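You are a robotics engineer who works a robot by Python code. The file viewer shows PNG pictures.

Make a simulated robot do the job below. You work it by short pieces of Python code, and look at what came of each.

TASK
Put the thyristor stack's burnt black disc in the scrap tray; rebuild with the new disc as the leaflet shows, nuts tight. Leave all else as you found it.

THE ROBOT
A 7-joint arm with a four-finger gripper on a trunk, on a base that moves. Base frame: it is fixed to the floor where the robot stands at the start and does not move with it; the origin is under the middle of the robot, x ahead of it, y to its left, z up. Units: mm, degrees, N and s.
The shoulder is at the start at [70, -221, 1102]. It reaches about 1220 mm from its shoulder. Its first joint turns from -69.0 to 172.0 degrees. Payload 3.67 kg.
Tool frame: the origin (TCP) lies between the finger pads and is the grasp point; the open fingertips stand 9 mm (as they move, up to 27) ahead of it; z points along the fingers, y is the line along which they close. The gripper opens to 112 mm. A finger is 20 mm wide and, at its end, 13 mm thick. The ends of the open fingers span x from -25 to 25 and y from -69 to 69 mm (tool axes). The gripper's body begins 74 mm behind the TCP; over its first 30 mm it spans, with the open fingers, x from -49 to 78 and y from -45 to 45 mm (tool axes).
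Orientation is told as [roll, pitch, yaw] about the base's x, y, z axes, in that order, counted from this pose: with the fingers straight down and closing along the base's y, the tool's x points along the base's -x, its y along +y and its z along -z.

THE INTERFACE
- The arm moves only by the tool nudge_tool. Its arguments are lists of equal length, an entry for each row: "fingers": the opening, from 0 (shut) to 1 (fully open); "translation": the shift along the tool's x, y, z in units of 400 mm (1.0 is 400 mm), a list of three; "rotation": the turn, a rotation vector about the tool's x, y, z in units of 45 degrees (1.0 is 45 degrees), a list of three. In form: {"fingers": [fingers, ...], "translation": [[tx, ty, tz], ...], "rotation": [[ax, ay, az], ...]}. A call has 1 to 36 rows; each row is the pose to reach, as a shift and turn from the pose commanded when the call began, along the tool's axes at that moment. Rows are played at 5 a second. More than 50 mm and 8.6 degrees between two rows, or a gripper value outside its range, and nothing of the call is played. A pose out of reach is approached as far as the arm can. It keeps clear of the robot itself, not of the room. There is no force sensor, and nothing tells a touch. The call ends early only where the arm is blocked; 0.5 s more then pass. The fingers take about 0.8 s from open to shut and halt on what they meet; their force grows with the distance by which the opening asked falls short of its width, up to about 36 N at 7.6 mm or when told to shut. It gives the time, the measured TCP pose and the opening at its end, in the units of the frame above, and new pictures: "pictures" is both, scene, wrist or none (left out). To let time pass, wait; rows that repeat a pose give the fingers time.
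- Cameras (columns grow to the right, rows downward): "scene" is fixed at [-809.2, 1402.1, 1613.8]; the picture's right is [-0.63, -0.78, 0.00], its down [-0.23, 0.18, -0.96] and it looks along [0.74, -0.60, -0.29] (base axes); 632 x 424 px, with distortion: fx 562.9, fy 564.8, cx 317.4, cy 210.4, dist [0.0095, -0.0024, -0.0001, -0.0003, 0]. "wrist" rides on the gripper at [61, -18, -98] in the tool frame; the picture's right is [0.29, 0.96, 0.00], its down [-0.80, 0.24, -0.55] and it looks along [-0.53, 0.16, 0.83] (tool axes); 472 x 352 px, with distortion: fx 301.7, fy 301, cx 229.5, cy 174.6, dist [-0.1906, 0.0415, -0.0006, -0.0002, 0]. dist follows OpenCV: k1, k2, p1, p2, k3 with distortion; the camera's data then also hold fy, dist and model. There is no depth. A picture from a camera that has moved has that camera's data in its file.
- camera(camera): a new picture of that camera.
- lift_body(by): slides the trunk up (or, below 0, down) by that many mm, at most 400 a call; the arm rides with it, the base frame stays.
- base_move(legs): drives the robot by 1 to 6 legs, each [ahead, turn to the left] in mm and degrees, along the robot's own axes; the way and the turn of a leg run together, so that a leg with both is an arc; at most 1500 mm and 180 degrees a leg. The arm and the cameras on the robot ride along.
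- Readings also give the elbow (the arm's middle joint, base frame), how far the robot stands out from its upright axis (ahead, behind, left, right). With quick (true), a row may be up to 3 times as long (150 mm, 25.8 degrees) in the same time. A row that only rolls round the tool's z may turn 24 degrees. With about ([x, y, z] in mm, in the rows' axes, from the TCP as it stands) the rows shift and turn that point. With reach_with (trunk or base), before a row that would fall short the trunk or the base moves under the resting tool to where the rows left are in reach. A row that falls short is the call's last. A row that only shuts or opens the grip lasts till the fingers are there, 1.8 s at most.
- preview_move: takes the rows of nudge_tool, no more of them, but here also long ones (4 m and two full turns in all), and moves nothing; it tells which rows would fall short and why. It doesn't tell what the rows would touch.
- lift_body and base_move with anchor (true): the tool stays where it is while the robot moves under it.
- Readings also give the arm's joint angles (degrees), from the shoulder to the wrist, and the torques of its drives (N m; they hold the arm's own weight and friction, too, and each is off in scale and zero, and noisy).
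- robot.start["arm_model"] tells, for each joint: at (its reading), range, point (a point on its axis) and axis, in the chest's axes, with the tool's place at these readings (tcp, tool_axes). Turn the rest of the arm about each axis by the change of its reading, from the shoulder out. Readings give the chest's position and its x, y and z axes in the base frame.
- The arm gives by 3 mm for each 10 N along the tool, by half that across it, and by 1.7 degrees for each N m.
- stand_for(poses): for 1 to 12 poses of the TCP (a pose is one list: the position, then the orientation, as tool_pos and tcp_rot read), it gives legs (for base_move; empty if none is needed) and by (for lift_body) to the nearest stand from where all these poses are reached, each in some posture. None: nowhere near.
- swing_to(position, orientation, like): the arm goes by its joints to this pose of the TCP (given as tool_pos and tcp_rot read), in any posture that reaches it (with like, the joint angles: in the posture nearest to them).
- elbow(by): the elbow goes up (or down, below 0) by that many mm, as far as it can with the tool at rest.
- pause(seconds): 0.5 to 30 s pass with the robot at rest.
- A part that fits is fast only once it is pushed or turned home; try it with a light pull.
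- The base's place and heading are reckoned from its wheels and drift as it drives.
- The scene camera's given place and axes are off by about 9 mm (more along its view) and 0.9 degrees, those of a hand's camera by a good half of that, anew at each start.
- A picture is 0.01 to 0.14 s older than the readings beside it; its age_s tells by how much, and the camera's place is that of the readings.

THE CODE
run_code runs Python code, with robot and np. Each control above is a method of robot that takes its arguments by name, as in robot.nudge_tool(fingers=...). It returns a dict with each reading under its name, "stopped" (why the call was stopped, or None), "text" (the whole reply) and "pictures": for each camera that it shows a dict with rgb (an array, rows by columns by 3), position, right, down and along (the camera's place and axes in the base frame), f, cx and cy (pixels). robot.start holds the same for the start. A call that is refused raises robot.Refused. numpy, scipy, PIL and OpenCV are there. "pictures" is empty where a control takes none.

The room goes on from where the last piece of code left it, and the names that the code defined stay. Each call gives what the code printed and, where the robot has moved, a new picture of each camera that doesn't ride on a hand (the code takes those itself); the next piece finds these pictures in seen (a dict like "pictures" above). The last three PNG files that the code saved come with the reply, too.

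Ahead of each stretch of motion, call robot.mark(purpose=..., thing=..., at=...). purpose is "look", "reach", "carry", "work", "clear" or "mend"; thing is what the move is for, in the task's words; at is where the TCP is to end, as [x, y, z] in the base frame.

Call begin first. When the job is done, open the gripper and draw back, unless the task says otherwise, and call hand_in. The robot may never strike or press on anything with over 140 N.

Request:
begin()

```text
The code runs in /workdir/runs/start0.
clock: 0.0
tool_pos: [452.9, 293.1, 1131.5]
tcp_rot: [0.0, 0.0, 0.0]
finger_gap: 111.9
joint angles: [120.0, -0.1, 93.0, 101.8, 119.9, 86.6, -78.1]
joint torques: [35.28, 10.26, 14.57, -6.14, 0.03, -0.12, 0.02]
elbow: [520.7, -182.4, 1367.6]
trunk travel left (down, up): [-550.0, 290.0]
robot x, y, heading: [-1.1, -1.1, 0.0]
stands out: [608.0, 280.0, 371.0, 300.0]
chest position: [1.1, 0.1, 1102.0]
chest axes: [[1.0, 0.0, -0.0002], [0.0, 1.0, 0.0001], [0.0002, -0.0001, 1.0]]
at 0 s; pictures: scene
```

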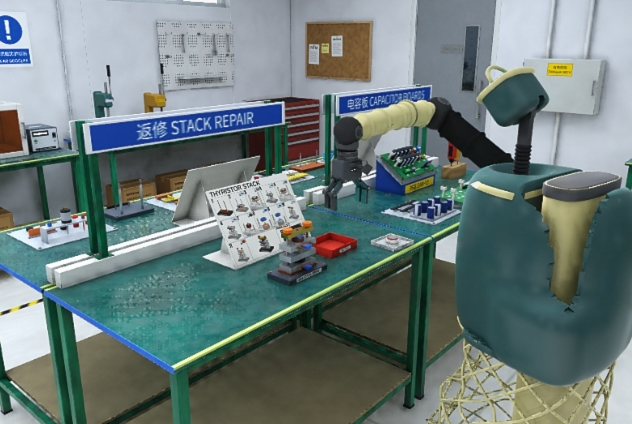

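```python
from PIL import Image
import cv2, json
print({k:(v if k not in('pictures',) else list(v.keys())) for k,v in robot.start.items()})
s=robot.camera(camera='scene'); w=robot.camera(camera='wrist')
S=s['pictures']['scene']; W=w['pictures']['wrist']
print({k:v for k,v in S.items() if k!='rgb'}); print({k:v for k,v in W.items() if k!='rgb'})
Image.fromarray(S['rgb']).crop((190,150,440,300)).resize((1500,900),Image.LANCZOS).save('s.png')
Image.fromarray(W['rgb']).resize((1416,1056),Image.LANCZOS).save('w.png')
```

```text
{'stopped': None, 'text': 'clock: 0.0\ntool_pos: [452.9, 293.1, 1131.5]\ntcp_rot: [0.0, 0.0, 0.0]\nfinger_gap: 111.9\njoint angles: [120.0, -0.1, 93.0, 101.8, 119.9, 86.6, -78.1]\njoint torques: [35.28, 10.26, 14.57, -6.14, 0.03, -0.12, 0.02]\nelbow: [520.7, -182.4, 1367.6]\ntrunk travel left (down, up): [-550.0, 290.0]\nrobot x, y, heading: [-1.1, -1.1, 0.0]\nstands out: [608.0, 280.0, 371.0, 300.0]\nchest position: [1.1, 0.1, 1102.0]\nchest axes: [[1.0, 0.0, -0.0002], [0.0, 1.0, 0.0001], [0.0002, -0.0001, 1.0]]', 'clock': 0.0, 'tool_pos': [452.9, 293.1, 1131.5], 'tcp_rot': [0.0, 0.0, 0.0], 'finger_gap': 111.9, 'joint angles': [120.0, -0.1, 93.0, 101.8, 119.9, 86.6, -78.1], 'joint torques': [35.28, 10.26, 14.57, -6.14, 0.03, -0.12, 0.02], 'elbow': [520.7, -182.4, 1367.6], 'trunk travel left (down, up)': [-550.0, 290.0], 'robot x, y, heading': [-1.1, -1.1, 0.0], 'stands out': [608.0, 280.0, 371.0, 300.0], 'chest position': [1.1, 0.1, 1102.0], 'chest axes': [[1.0, 0.0, -0.0002], [0.0, 1.0, 0.0001], [0.0002, -0.0001, 1.0]], 'pictures': ['scene', 'wrist'], 'arm_model': {'at': [120.0, -0.13, 93.02, 101.82, 119.92, 86.62, -78.09], 'range': [[-66.0, 170.0], [-23.0, 147.0], [-147.0, 147.0], [2.0, 144.0], [-164.0, 164.0], [-115.0, 115.0], [-172.0, 172.0]], 'point':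 [[69.8, -136.1, 0.1], [69.8, -221.4, 0.1], [204.9, -221.0, 78.1], [519.1, -183.7, 261.8], [518.4, -26.0, 270.9], [451.4, 292.8, 251.7], [451.4, 292.8, 196.7]], 'axis': [[0.0, -1.0, 0.0001], [0.5001, -0.0001, -0.866], [0.866, 0.0023, 0.5001], [-0.4993, -0.0526, 0.8648], [-0.2051, 0.977, -0.059], [-0.9787, -0.2055, -0.0007], [0.0006, 0.0002, -1.0]], 'slides': [False, False, False, False, False, False, False], 'tcp': [451.5, 292.9, 30.2], 'tool_axes': [[-1.0, 0.0008, -0.0006], [0.0008, 1.0, 0.0002], [0.0006, 0.0002, -1.0]]}}
{'position': array([-809.2, 1402.1, 1613.8]), 'right': array([-0.6282, -0.778 ,  0.    ]), 'down': array([-0.2274,  0.1836, -0.9563]), 'along': array([ 0.744 , -0.6008, -0.2923]), 'f': 562.9, 'cx': 317.4, 'cy': 210.4, 'fy': 564.8, 'dist': array([ 0.0095, -0.0024, -0.0001, -0.0003,  0.    ]), 'model': 'radial', 'age_s': 0.087}
{'position': array([ 391.3,  275.2, 1228.8]), 'right': array([-0.2882,  0.9575, -0.0018]), 'down': array([0.7973, 0.241 , 0.5532]), 'along': array([ 0.5302,  0.1581, -0.833 ]), 'f': 301.7, 'cx': 229.5, 'cy': 174.6, 'fy': 301.0, 'dist': array([-0.1906,  0.0415, -0.0006, -0.0002,  0.    ]), 'model': 'radial', 'age_s': 0.053}
at 0 s; pictures: s.png, w.png
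```

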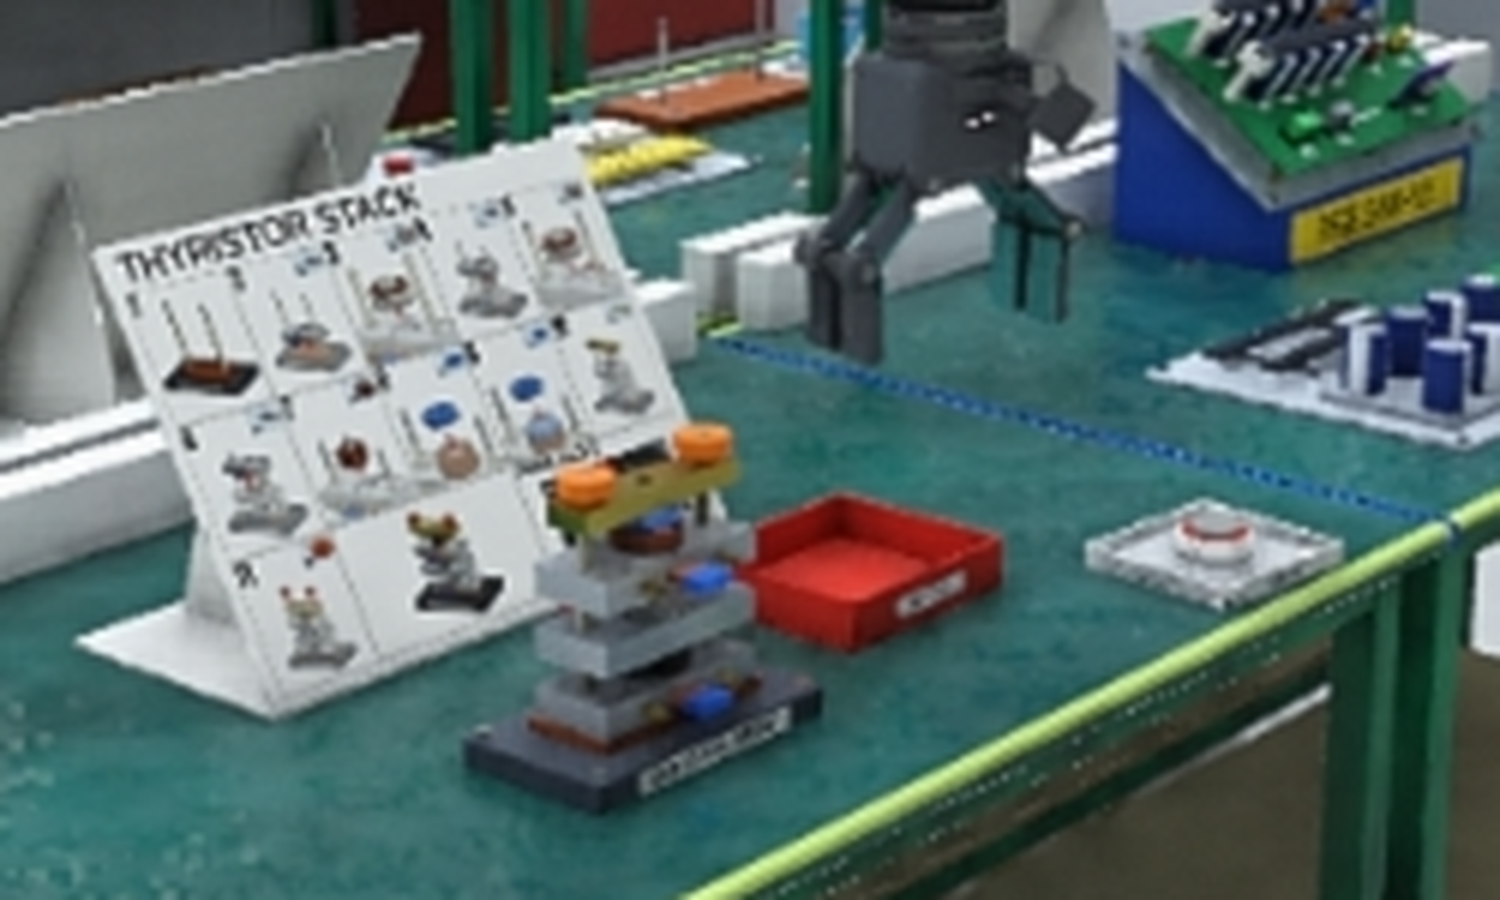

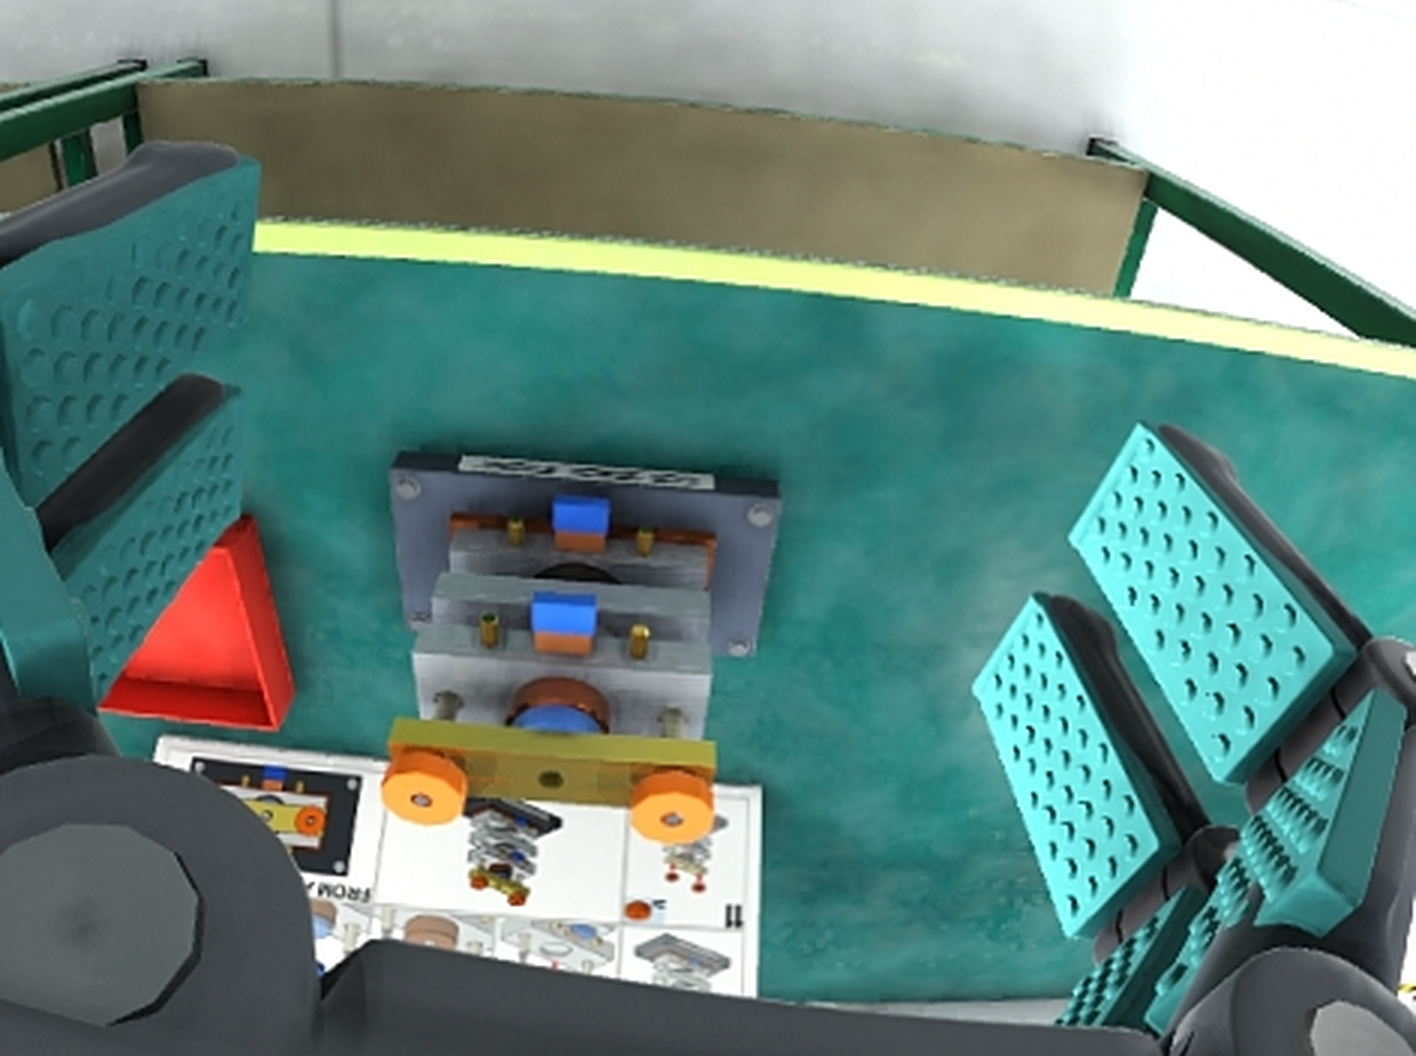

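```python
from scipy.spatial.transform import Rotation as Rot
np.set_printoptions(precision=2,suppress=True,linewidth=150)
def Kof(P): return np.array([[P['f'],0,P['cx']],[0,P['fy'],P['cy']],[0,0,1.]])
def Rof(P):
    R=np.array([P['right'],P['down'],P['along']],float)
    U,_,Vt=np.linalg.svd(R); return U@Vt
def ray(P,u,v):
    p=cv2.undistortPointsIter(np.array([[[u,v]]],float),Kof(P),np.array(P['dist'],float),None,None,(cv2.TERM_CRITERIA_COUNT|cv2.TERM_CRITERIA_EPS,100,1e-9))[0,0]
    d=Rof(P).T@np.array([p[0],p[1],1.]); return np.array(P['position'],float),d/np.linalg.norm(d)
def proj(P,X):
    X=np.atleast_2d(np.array(X,float)); Xc=(X-P['position'])@Rof(P).T
    p,_=cv2.projectPoints(Xc,np.zeros(3),np.zeros(3),Kof(P),np.array(P['dist'],float)); return p[:,0,:]
def onz(P,u,v,z):
    o,d=ray(P,u,v); return o+d*(z-o[2])/d[2]
def tri(obs):
    A=np.zeros((3,3));b=np.zeros(3);rs=[]
    for P,u,v in obs:
        o,d=ray(P,u,v);M=np.eye(3)-np.outer(d,d);A+=M;b+=M@o;rs.append((o,M))
    X=np.linalg.solve(A,b); return X,np.array([np.linalg.norm(M@(X-o)) for o,M in rs])
S0,W0=S,W
sc=lambda x,y:(190+(x+.5)/6-.5,150+(y+.5)/6-.5)
wc=lambda x,y:((x+.5)/3-.5,(y+.5)/3-.5)
for n,a,b in [('nutL',(585,475),(672,818)),('nutR',(703,433),(422,798)),('baseFL',(603,787),(781,497)),('baseFR',(822,686),(390,467)),('baseBL',(465,738),(754,655)),('blue up',(708,572),(565,615)),('blue lo',(708,695),(582,518)),('leafletBL',(277,718),(762,786)),('redFL',(855,605),(250,517)),('redBL',(722,565),(283,730))]:
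    print(n,*tri([(S,*sc(*a)),(W,*wc(*b))]))
Image.fromarray(W['rgb']).rotate(180).resize((1416,1056),Image.LANCZOS).save('w.png')
```

```text
nutL [ 663.66  348.91 1001.15] [5.44 5.44]
nutR [ 679.94  252.89 1002.51] [6.28 6.28]
baseFL [603.91 384.74 839.73] [5.59 5.59]
baseFR [647.37 189.74 834.68] [5.51 5.51]
baseBL [707.23 406.56 841.06] [5.13 5.13]
blue up [627.64 290.87 938.74] [5.57 5.57]
blue lo [630.21 290.27 861.77] [5.99 5.99]
leafletBL [831.15 457.   825.93] [4.24 4.24]
redFL [685.21 127.59 859.02] [2.12 2.12]
redBL [810.23 148.53 866.26] [17.87 17.87]
at 0 s; pictures: w.png
```

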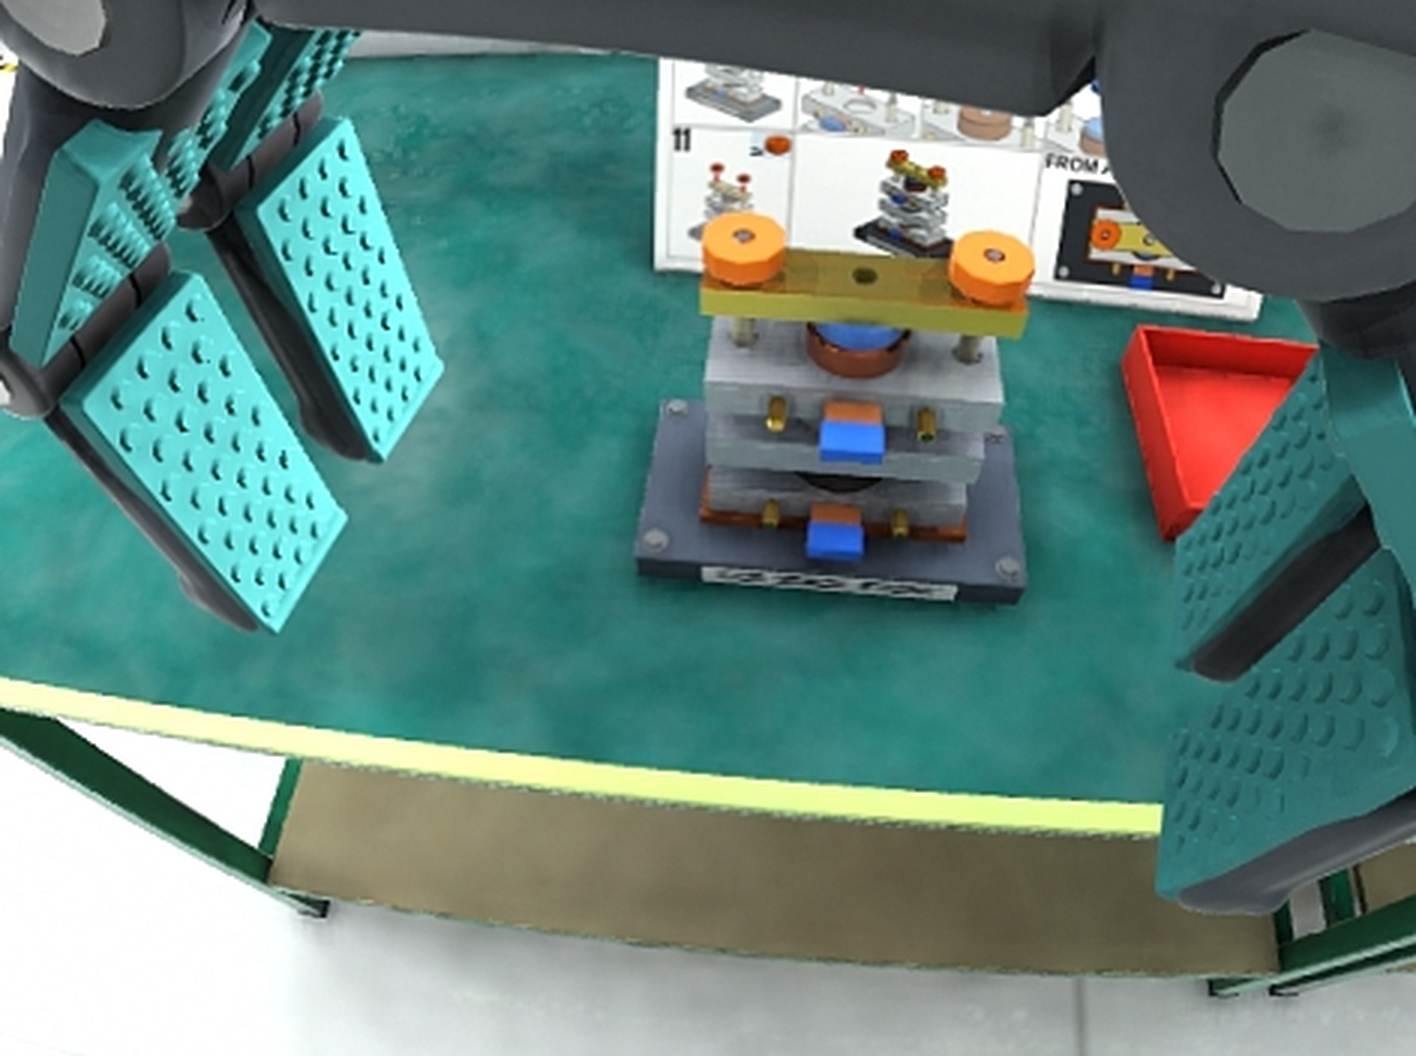

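```python
BL=onz(W0,*wc(762,786),822); BR=onz(W0,*wc(160,738),822); print(BL,BR,np.linalg.norm(BL-BR))
e=(BL-BR)/np.linalg.norm(BL-BR); print(np.degrees(np.arctan2(-e[0],e[1])))
BLs=onz(S0,*sc(277,718),822); print(BLs)
o,d=ray(S0,*sc(95,250)); t=((BLs-o)@e)/(d@e); TL=o+t*d; print('TL',TL,TL-BLs,np.linalg.norm(TL-BLs))
o,d=ray(S0,*sc(578,138)); TR=onz(S0,*sc(578,138),TL[2]); print('TR',TR,np.linalg.norm(TR-TL))
for n,p,z in [('new disc',(1215,525),850),('wt1',(1087,548),835),('wt2',(1203,498),835),('wt3',(1343,543),835),('wt4',(1222,595),835),('r1',(855,605),855),('r2',(1002,540),855),('r3',(838,495),855),('edge1',(690,895),822),('edge2',(1490,497),822)]:
    print(n,onz(S0,*sc(*p),z))
print(onz(W0,*wc(260,225),822),onz(W0,*wc(1400,350),822))
Image.fromarray(S0['rgb']).resize((1896,1272),Image.LANCZOS).save('s.png')
```

```text
[841.44 461.66 822.  ] [933.15  45.64 822.  ] 426.0063994834049
12.432660628991531
[830.22 454.8  822.  ]
TL [ 967.91  485.15 1086.97] [137.69  30.36 264.97] 300.14413001447
TR [1024.22   87.52 1086.97] 401.6009587028872
new disc [ 661.84 -171.7   850.  ]
wt1 [ 712.82 -102.74  835.  ]
wt2 [ 734.92 -236.6   835.  ]
wt3 [ 611.65 -243.62  835.  ]
wt4 [ 594.72 -109.12  835.  ]
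r1 [690.37 120.55 855.  ]
r2 [719.83 -31.26 855.  ]
r3 [856.16  -5.07 855.  ]
edge1 [485.99 408.66 822.  ]
edge2 [ 634.04 -424.3   822.  ]
[546.82 111.37 822.  ] [429.79 688.5  822.  ]
at 0 s; pictures: s.png
```

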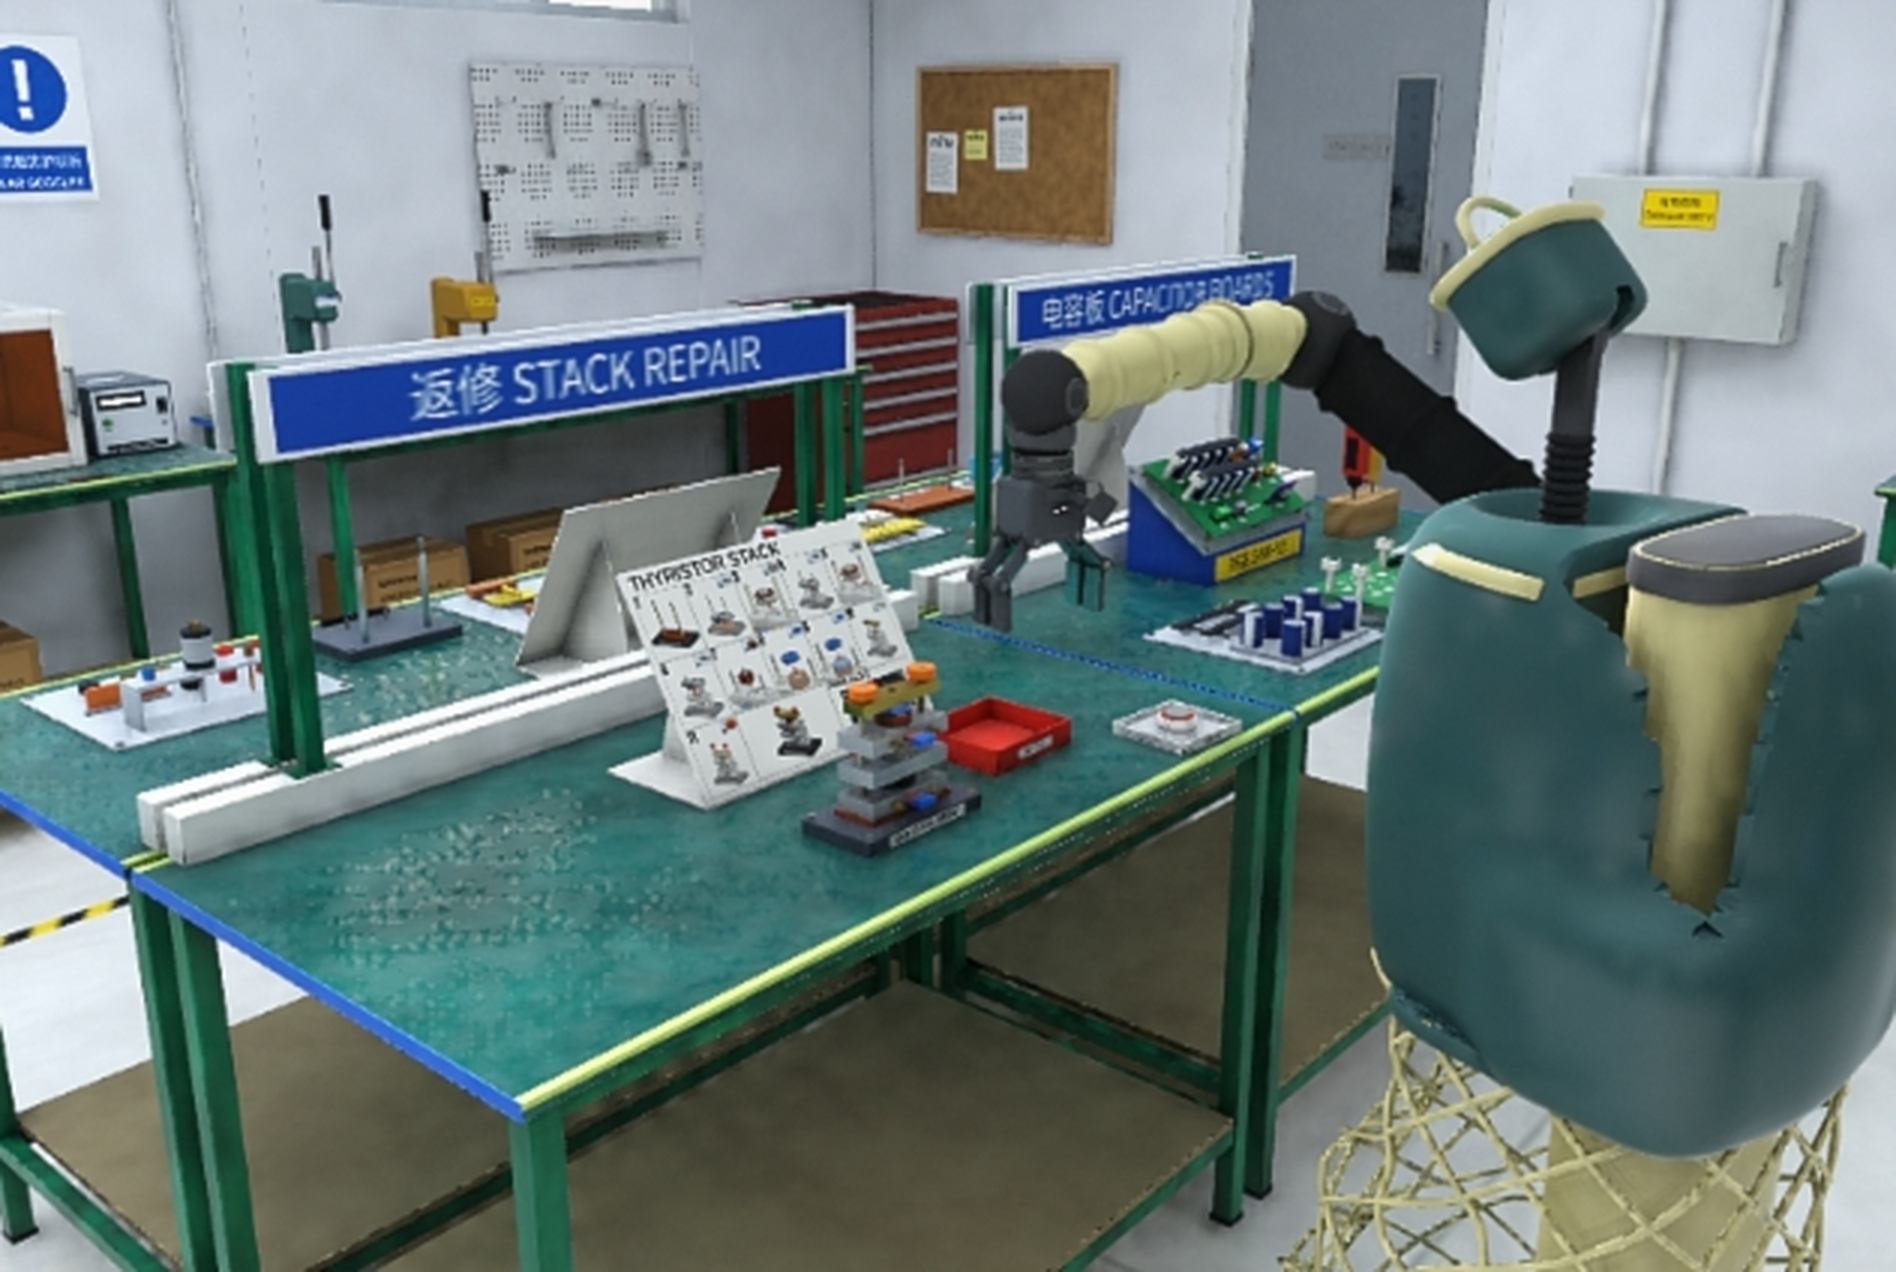

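```python
R0=np.diag([-1.,1,-1])
def Rrpy(rpy): return Rot.from_euler('xyz',rpy,degrees=True).as_matrix()@R0
def rpyof(R): return Rot.from_matrix(R@R0.T).as_euler('xyz',degrees=True)
def Rz(a): return Rot.from_euler('z',a,degrees=True).as_matrix()
def Rax(ax,a): ax=np.array(ax,float); return Rot.from_rotvec(np.radians(a)*ax/np.linalg.norm(ax)).as_matrix()
cmd={'p':np.array(robot.start['tool_pos'],float),'R':Rrpy(robot.start['tcp_rot']),'g':1.0}
last=robot.start
PICS={}
from scipy.interpolate import PchipInterpolator
def plan(wps,step=40.,astep=7.5,ease=True,p0=None,Rs=None,g0=None):
    """wps: list of (p,R,g) ; smooth path through the waypoints -> list of (p,R,g)"""
    p0=cmd['p'] if p0 is None else p0; Rs=cmd['R'] if Rs is None else Rs; g0=cmd['g'] if g0 is None else g0
    P=[p0];RR=[Rs];G=[g0];steps=[]
    for w in wps:
        P.append(P[-1] if w[0] is None else np.array(w[0],float)); RR.append(RR[-1] if w[1] is None else w[1]); G.append(G[-1] if w[2] is None else w[2]); steps.append(w[3] if len(w)>3 else step)
    out=[]
    for i in range(1,len(P)):
        rv=Rot.from_matrix(RR[i-1].T@RR[i]).as_rotvec(); a=np.degrees(np.linalg.norm(rv)); L=np.linalg.norm(P[i]-P[i-1])
        n=max(1,int(np.ceil(max(L/steps[i-1],a/astep)-1e-9)))
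        for k in range(1,n+1):
            t=k/n; out.append((P[i-1]+t*(P[i]-P[i-1]),RR[i-1]@Rot.from_rotvec(rv*t).as_matrix(),G[i-1]+t*(G[i]-G[i-1])))
    return out
def rows(path):
    T=[];A=[];F=[]
    for p,R,g in path:
        T.append((cmd['R'].T@(p-cmd['p'])/400).tolist()); A.append((np.degrees(Rot.from_matrix(cmd['R'].T@R).as_rotvec())/45).tolist()); F.append(float(np.clip(g,0,1)))
    return dict(fingers=F,translation=T,rotation=A)
def report(r):
    print('t',r['clock'],'pos',r['tool_pos'],'rot',r['tcp_rot'],'gap',r['finger_gap'],'err',np.array(r['tool_pos'])-cmd['p'],'stopped',r['stopped'])
    print('   q',r['joint angles'],'tq',r['joint torques'])
def play(path,pics='wrist',name=None,quiet=False,**kw):
    global last
    while path:
        ch,path=path[:36],path[36:]
        a=rows(ch)
        if pics and not path: a['pictures']=pics
        r=robot.nudge_tool(**a,**kw); last=r
        cmd['p'],cmd['R'],cmd['g']=ch[-1][0].copy(),ch[-1][1].copy(),ch[-1][2]
        if r['stopped']:
            print('STOPPED',r['text']); raise RuntimeError('stopped')
    if not quiet: report(r)
    if name and 'wrist' in r['pictures']:
        PICS[name]=dict(r['pictures']['wrist'],tool_pos=np.array(r['tool_pos']),tcp_rot=np.array(r['tcp_rot']))
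    return r
def preview(path):
    r=robot.preview_move(**rows(path[:36])); print(r['text'])
def snap(name):
    r=robot.camera(camera='wrist'); PICS[name]=dict(r['pictures']['wrist'],tool_pos=np.array(last['tool_pos']),tcp_rot=np.array(last['tcp_rot'])); return PICS[name]
def show(P,fn='w.png',k=3,rot=True):
    im=Image.fromarray(P['rgb'])
    if rot: im=im.rotate(180)
    im.resize((im.width*k,im.height*k),Image.LANCZOS).save(fn)
def px(x,y,k=3): # from the shown (turned) picture to raw pixels
    return 471-((x+.5)/k-.5),351-((y+.5)/k-.5)
PICS['w0']=W0
psi=12.4
U=Rz(psi)@np.array([1.,0,0]); V=Rz(psi)@np.array([0,1.,0]); Z=np.array([0,0,1.])
Lup=U*np.cos(np.radians(62))+Z*np.sin(np.radians(62)); Ln=np.cross(-V,Lup); LBL=np.array([839.,460,823]); print(Ln)
Rlook=Rax(V,-26)@Rrpy([0,0,psi-16.6])
cam_t=np.array([61,-18,-98.]); along_t=np.array([-0.5302,0.1581,0.833])
def lookpose(X,dist,R): return X-R@along_t*dist-R@cam_t
Xc=LBL-V*210+Lup*170
pl=lookpose(Xc,330,Rlook); print(Xc,pl,pl+Rlook@cam_t,rpyof(Rlook))
path=plan([(pl,Rlook,1)]); preview(path)
```

```text
[-0.86 -0.19  0.47]
[962.04 272.04 973.1 ] [ 781.91  232.24 1079.93] [ 684.08  210.91 1140.13] [  7.93 -24.84  -5.95]
every row is in reach
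at 0 s; pictures: scene
```

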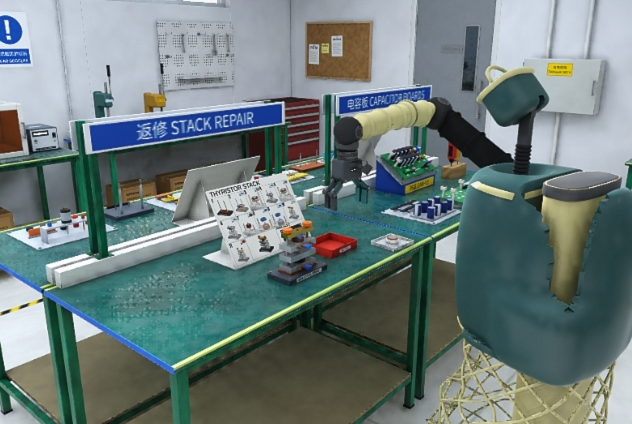

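```python
Xc=LBL-V*90+Lup*185
pl=lookpose(Xc,235,Rlook); print(pl,pl+Rlook@cam_t)
robot.mark(purpose='look',thing='leaflet',at=pl.tolist())
mid=(cmd['p']+pl)/2+np.array([0,0,20.])
Rm=Rax(V,-13)@Rrpy([0,0,(psi-16.6)/2])
play(plan([(mid,Rm,1),(pl,Rlook,1)]),name='L1')
show(PICS['L1'])
```

```text
[ 843.04  368.55 1045.09] [ 745.21  347.22 1105.29]
t 2.9 pos [841.5, 369.5, 1046.0] rot [7.6, -24.5, -6.1] gap 111.9 err [-1.54  0.95  0.91] stopped None
   q [109.8, -11.1, 77.5, 61.1, 92.5, 72.6, -102.2] tq [46.51, 10.02, 11.06, -5.86, -0.6, -0.29, -0.1]
at 3 s; pictures: scene, w.png
```

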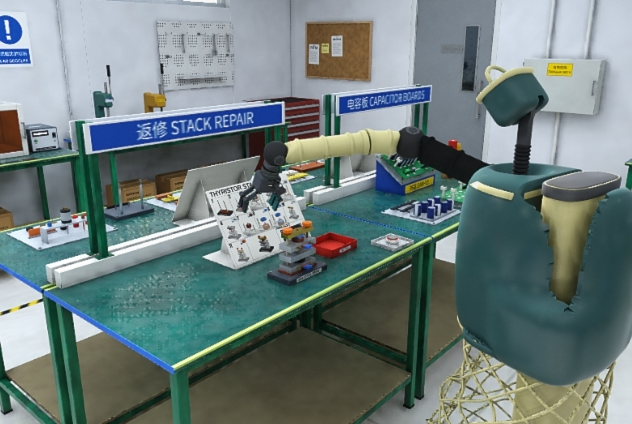

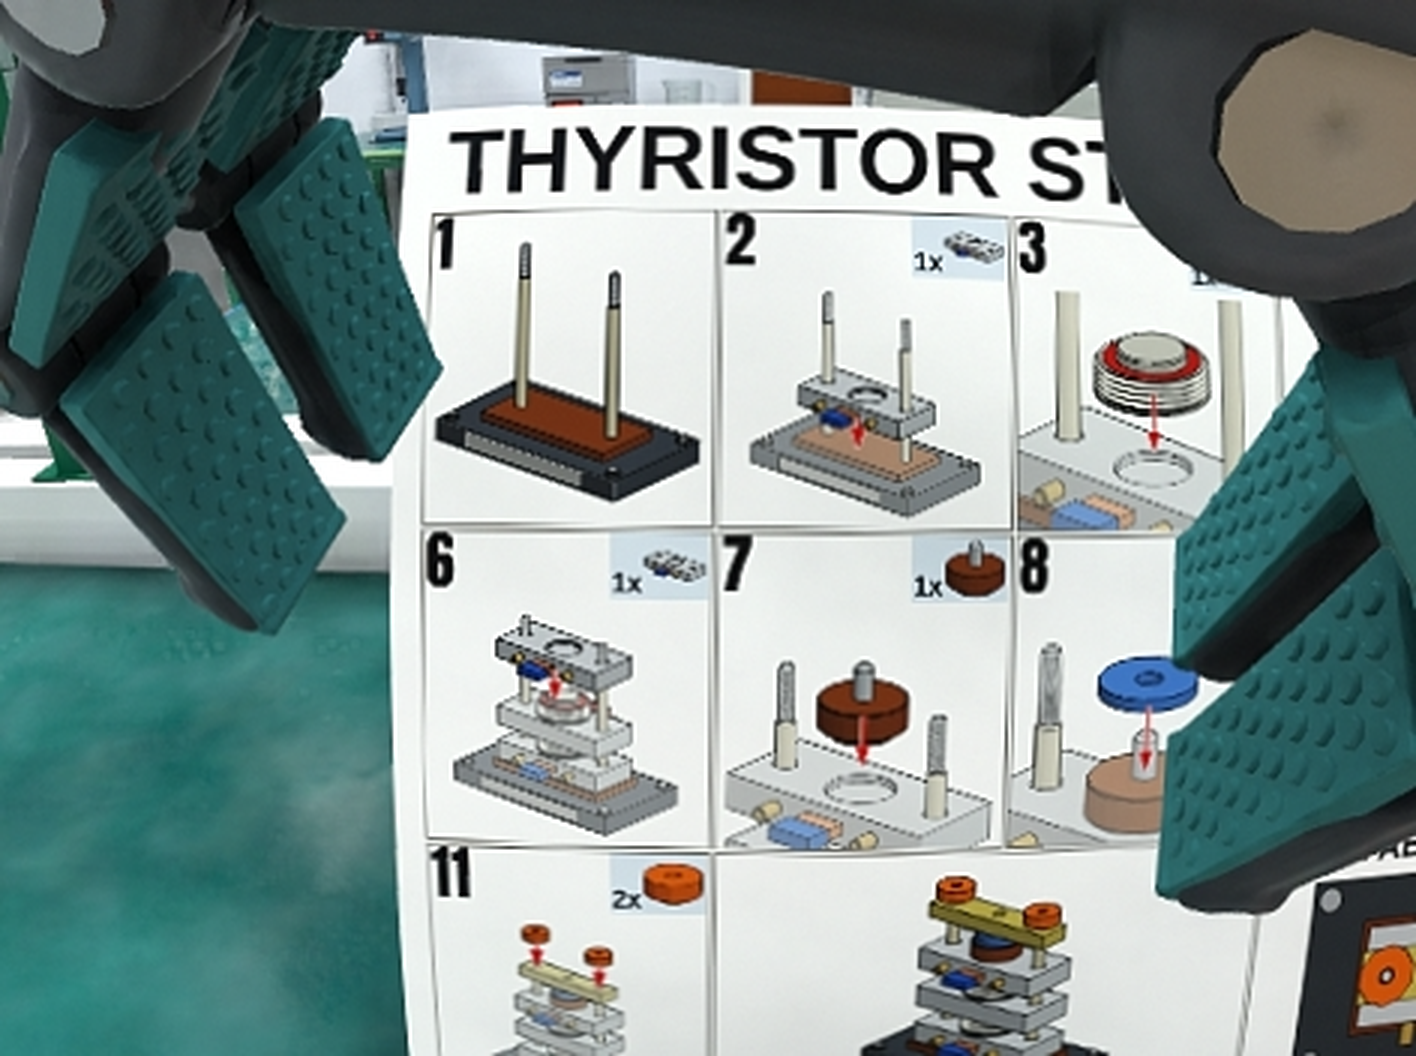

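```python
pl=cmd['p']-V*205
robot.mark(purpose='look',thing='leaflet',at=pl.tolist())
play(plan([(pl,None,1)]),name='L2')
show(PICS['L2'])
```

```text
t 4.6 pos [885.6, 166.6, 1047.4] rot [8.0, -24.9, -6.1] gap 111.9 err [-1.46 -1.73  2.31] stopped None
   q [111.2, 9.6, 75.4, 78.4, 90.9, 69.1, -105.6] tq [48.12, 3.61, 14.15, -5.94, -0.44, -0.36, 0.1]
at 5 s; pictures: scene, w.png
```

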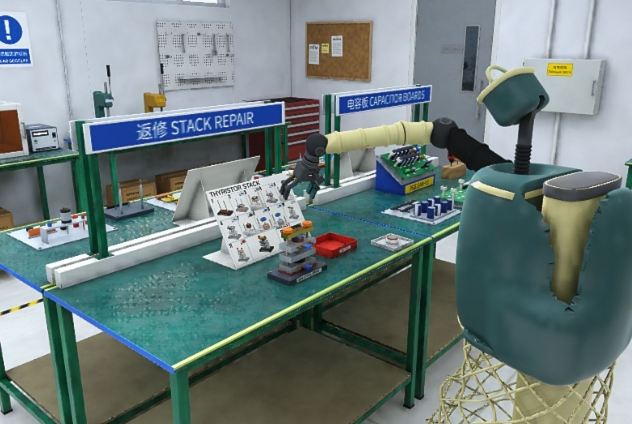

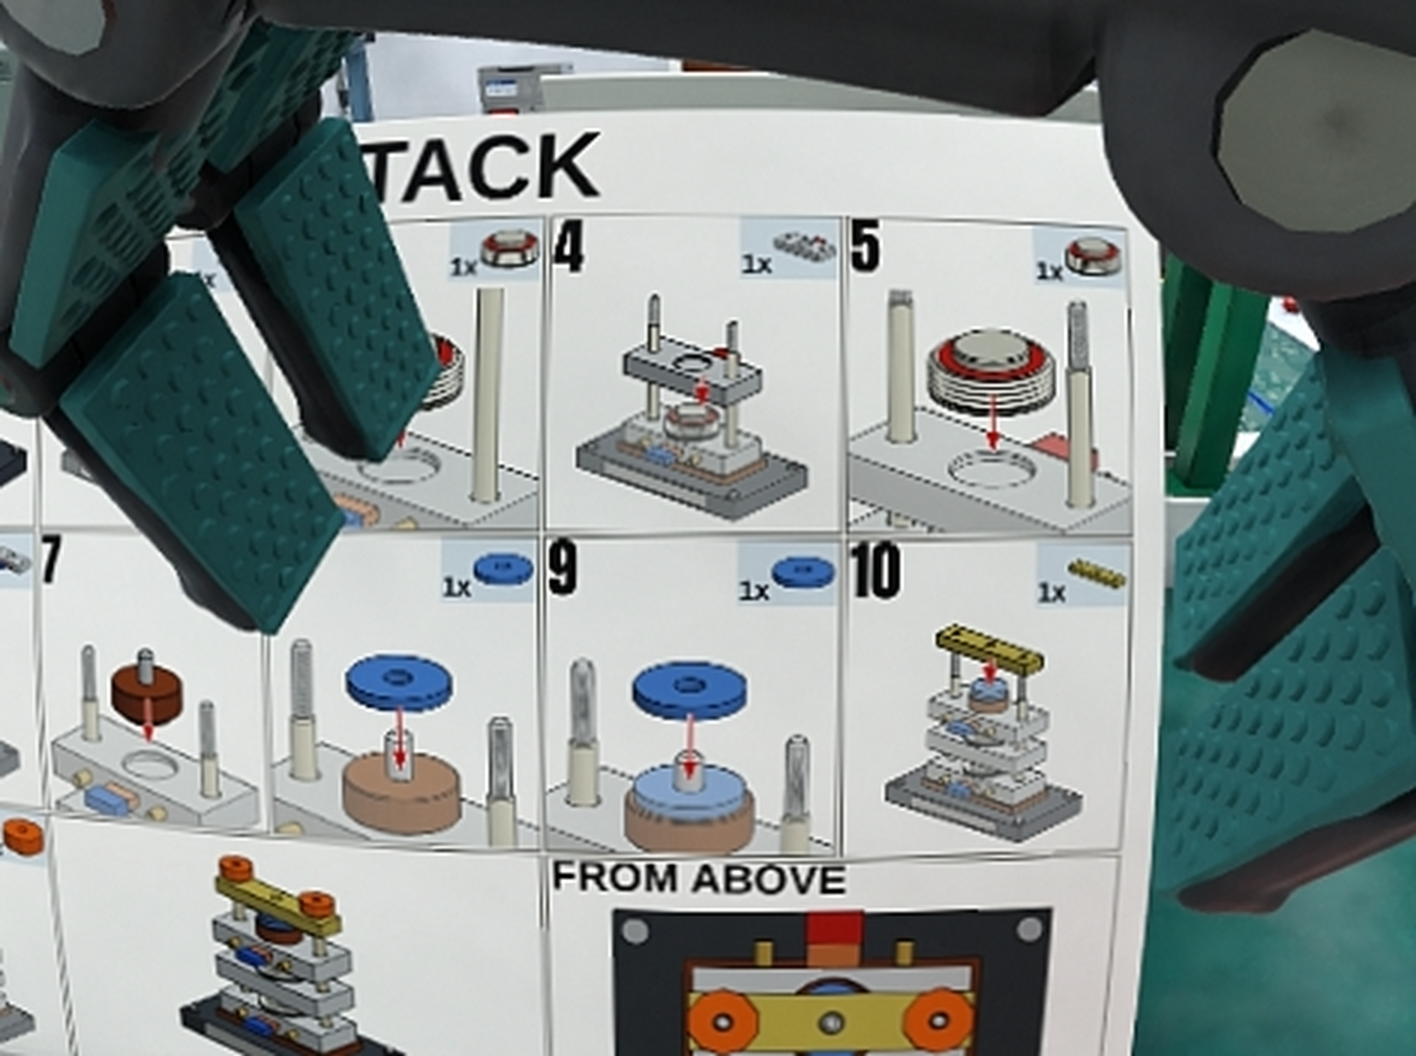

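```python
def crop(P,box,k,fn,rot=True):
    im=Image.fromarray(P['rgb'])
    if rot: im=im.rotate(180)
    im=im.crop(box); im.resize((im.width*k,im.height*k),Image.BICUBIC).save(fn)
crop(PICS['L2'],(85,175,290,290),8,'a.png'); crop(PICS['L2'],(175,68,385,182),8,'b.png'); crop(PICS['L1'],(135,68,410,290),6,'c.png')
```

```text
at 5 s; pictures: a.png, b.png, c.png
```

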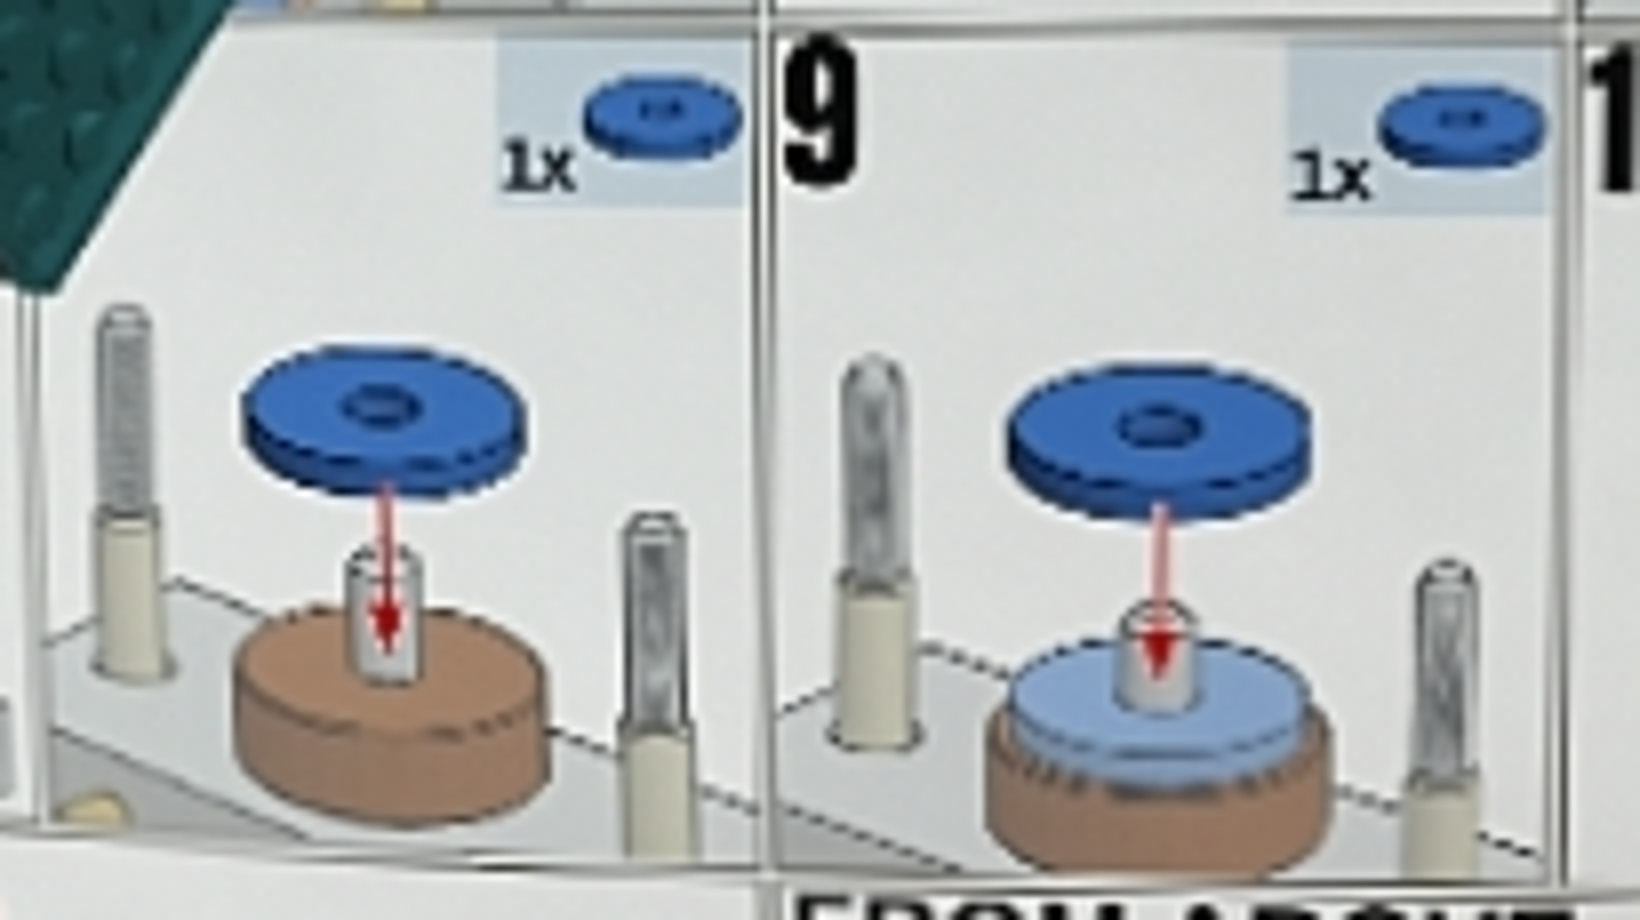

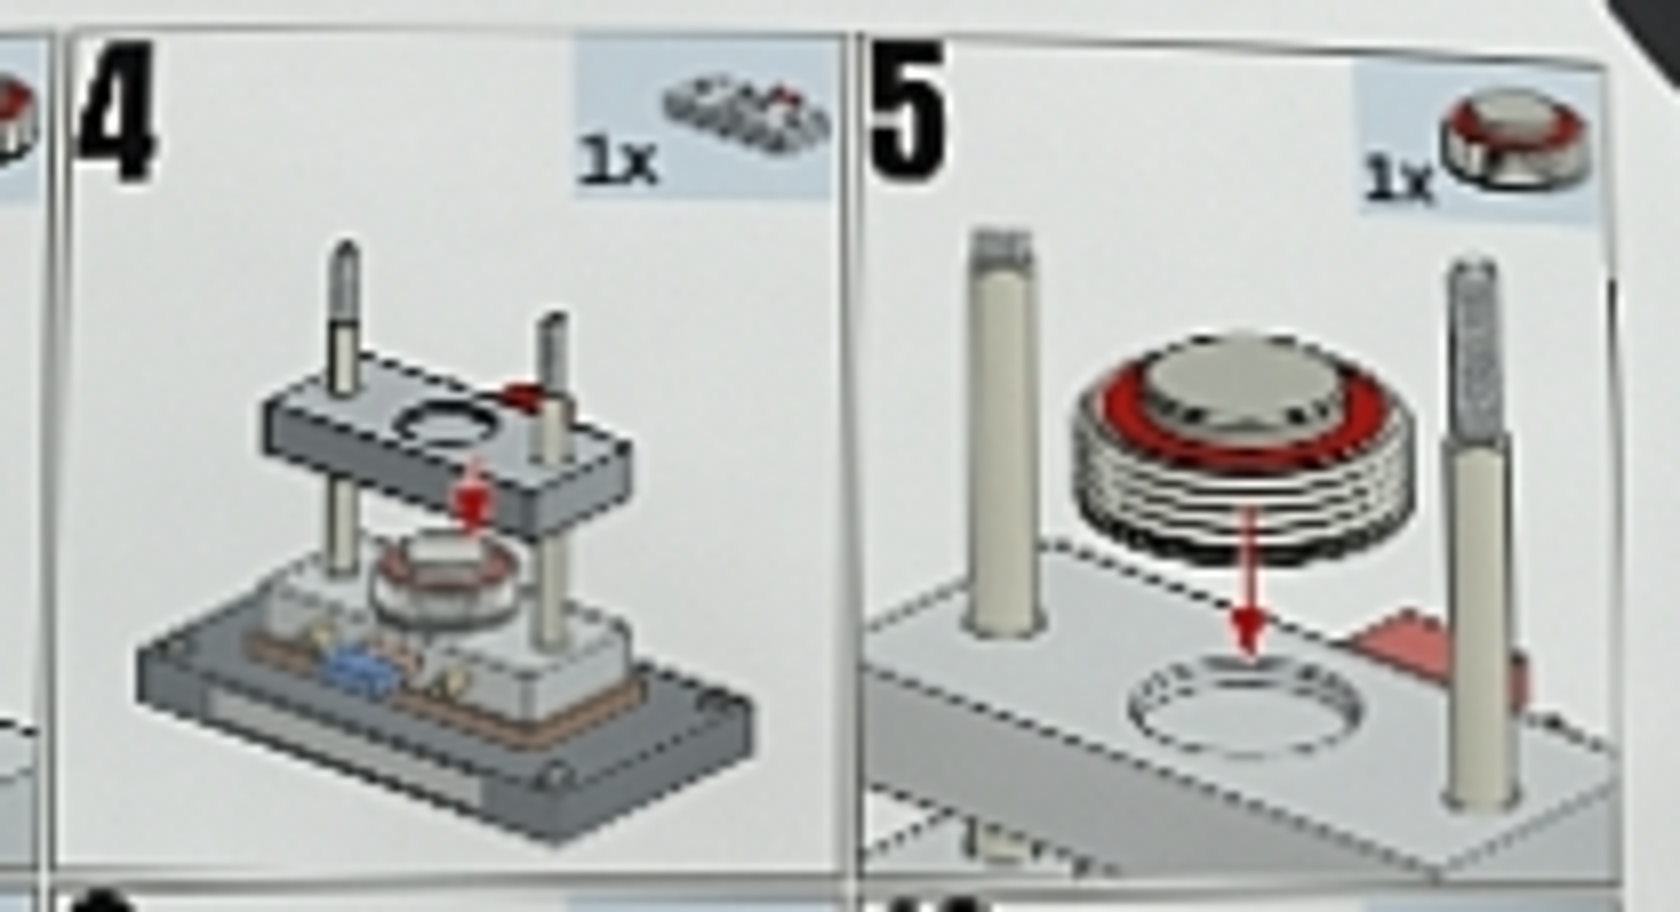

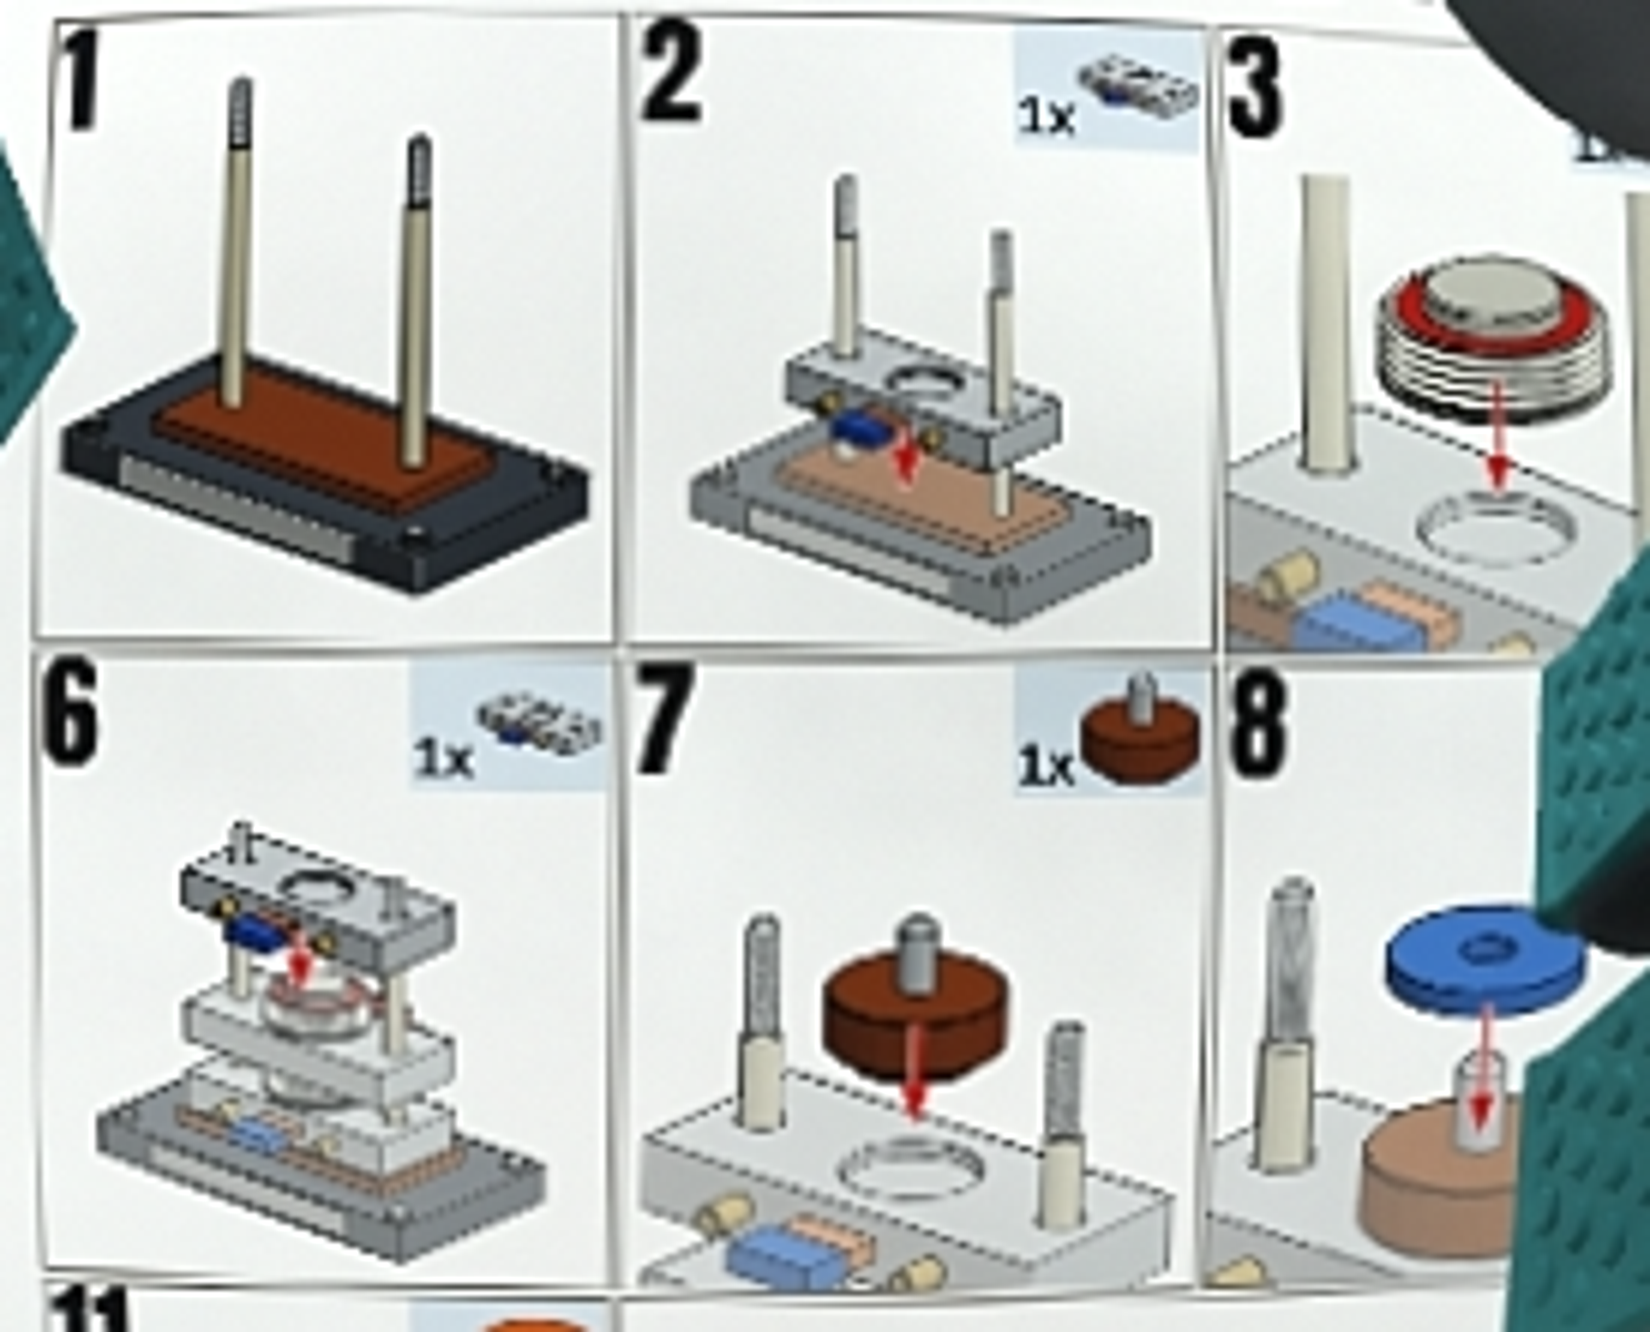

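```python
C0=np.array([672.,298,0])
def B(u,v,z): return C0+U*u+V*v+Z*z
def Ry_(yaw): return Rrpy([0,0,yaw])
pB=B(105,-25,1095)
p1=cmd['p']+(pB-cmd['p'])*0.4+Z*15
path=plan([(p1,Ry_(-62),1),((p1+pB)/2,Ry_(-122),1),(pB,Ry_(-180),1)],astep=8.3); print(len(path)); preview(path)
robot.mark(purpose='reach',thing='right nut',at=B(0,-50,1020).tolist())
play(path,name='B'); show(PICS['B'])
```

```text
23
every row is in reach
t 9.6 pos [778.5, 296.5, 1096.8] rot [0.3, 0.0, 179.7] gap 111.9 err [-1.42  0.37  1.8 ] stopped None
   q [119.7, -9.0, 67.7, 59.6, 128.7, 84.6, 60.9] tq [45.51, 11.17, 9.9, -9.68, -0.01, 0.04, 0.1]
at 10 s; pictures: scene, w.png
```

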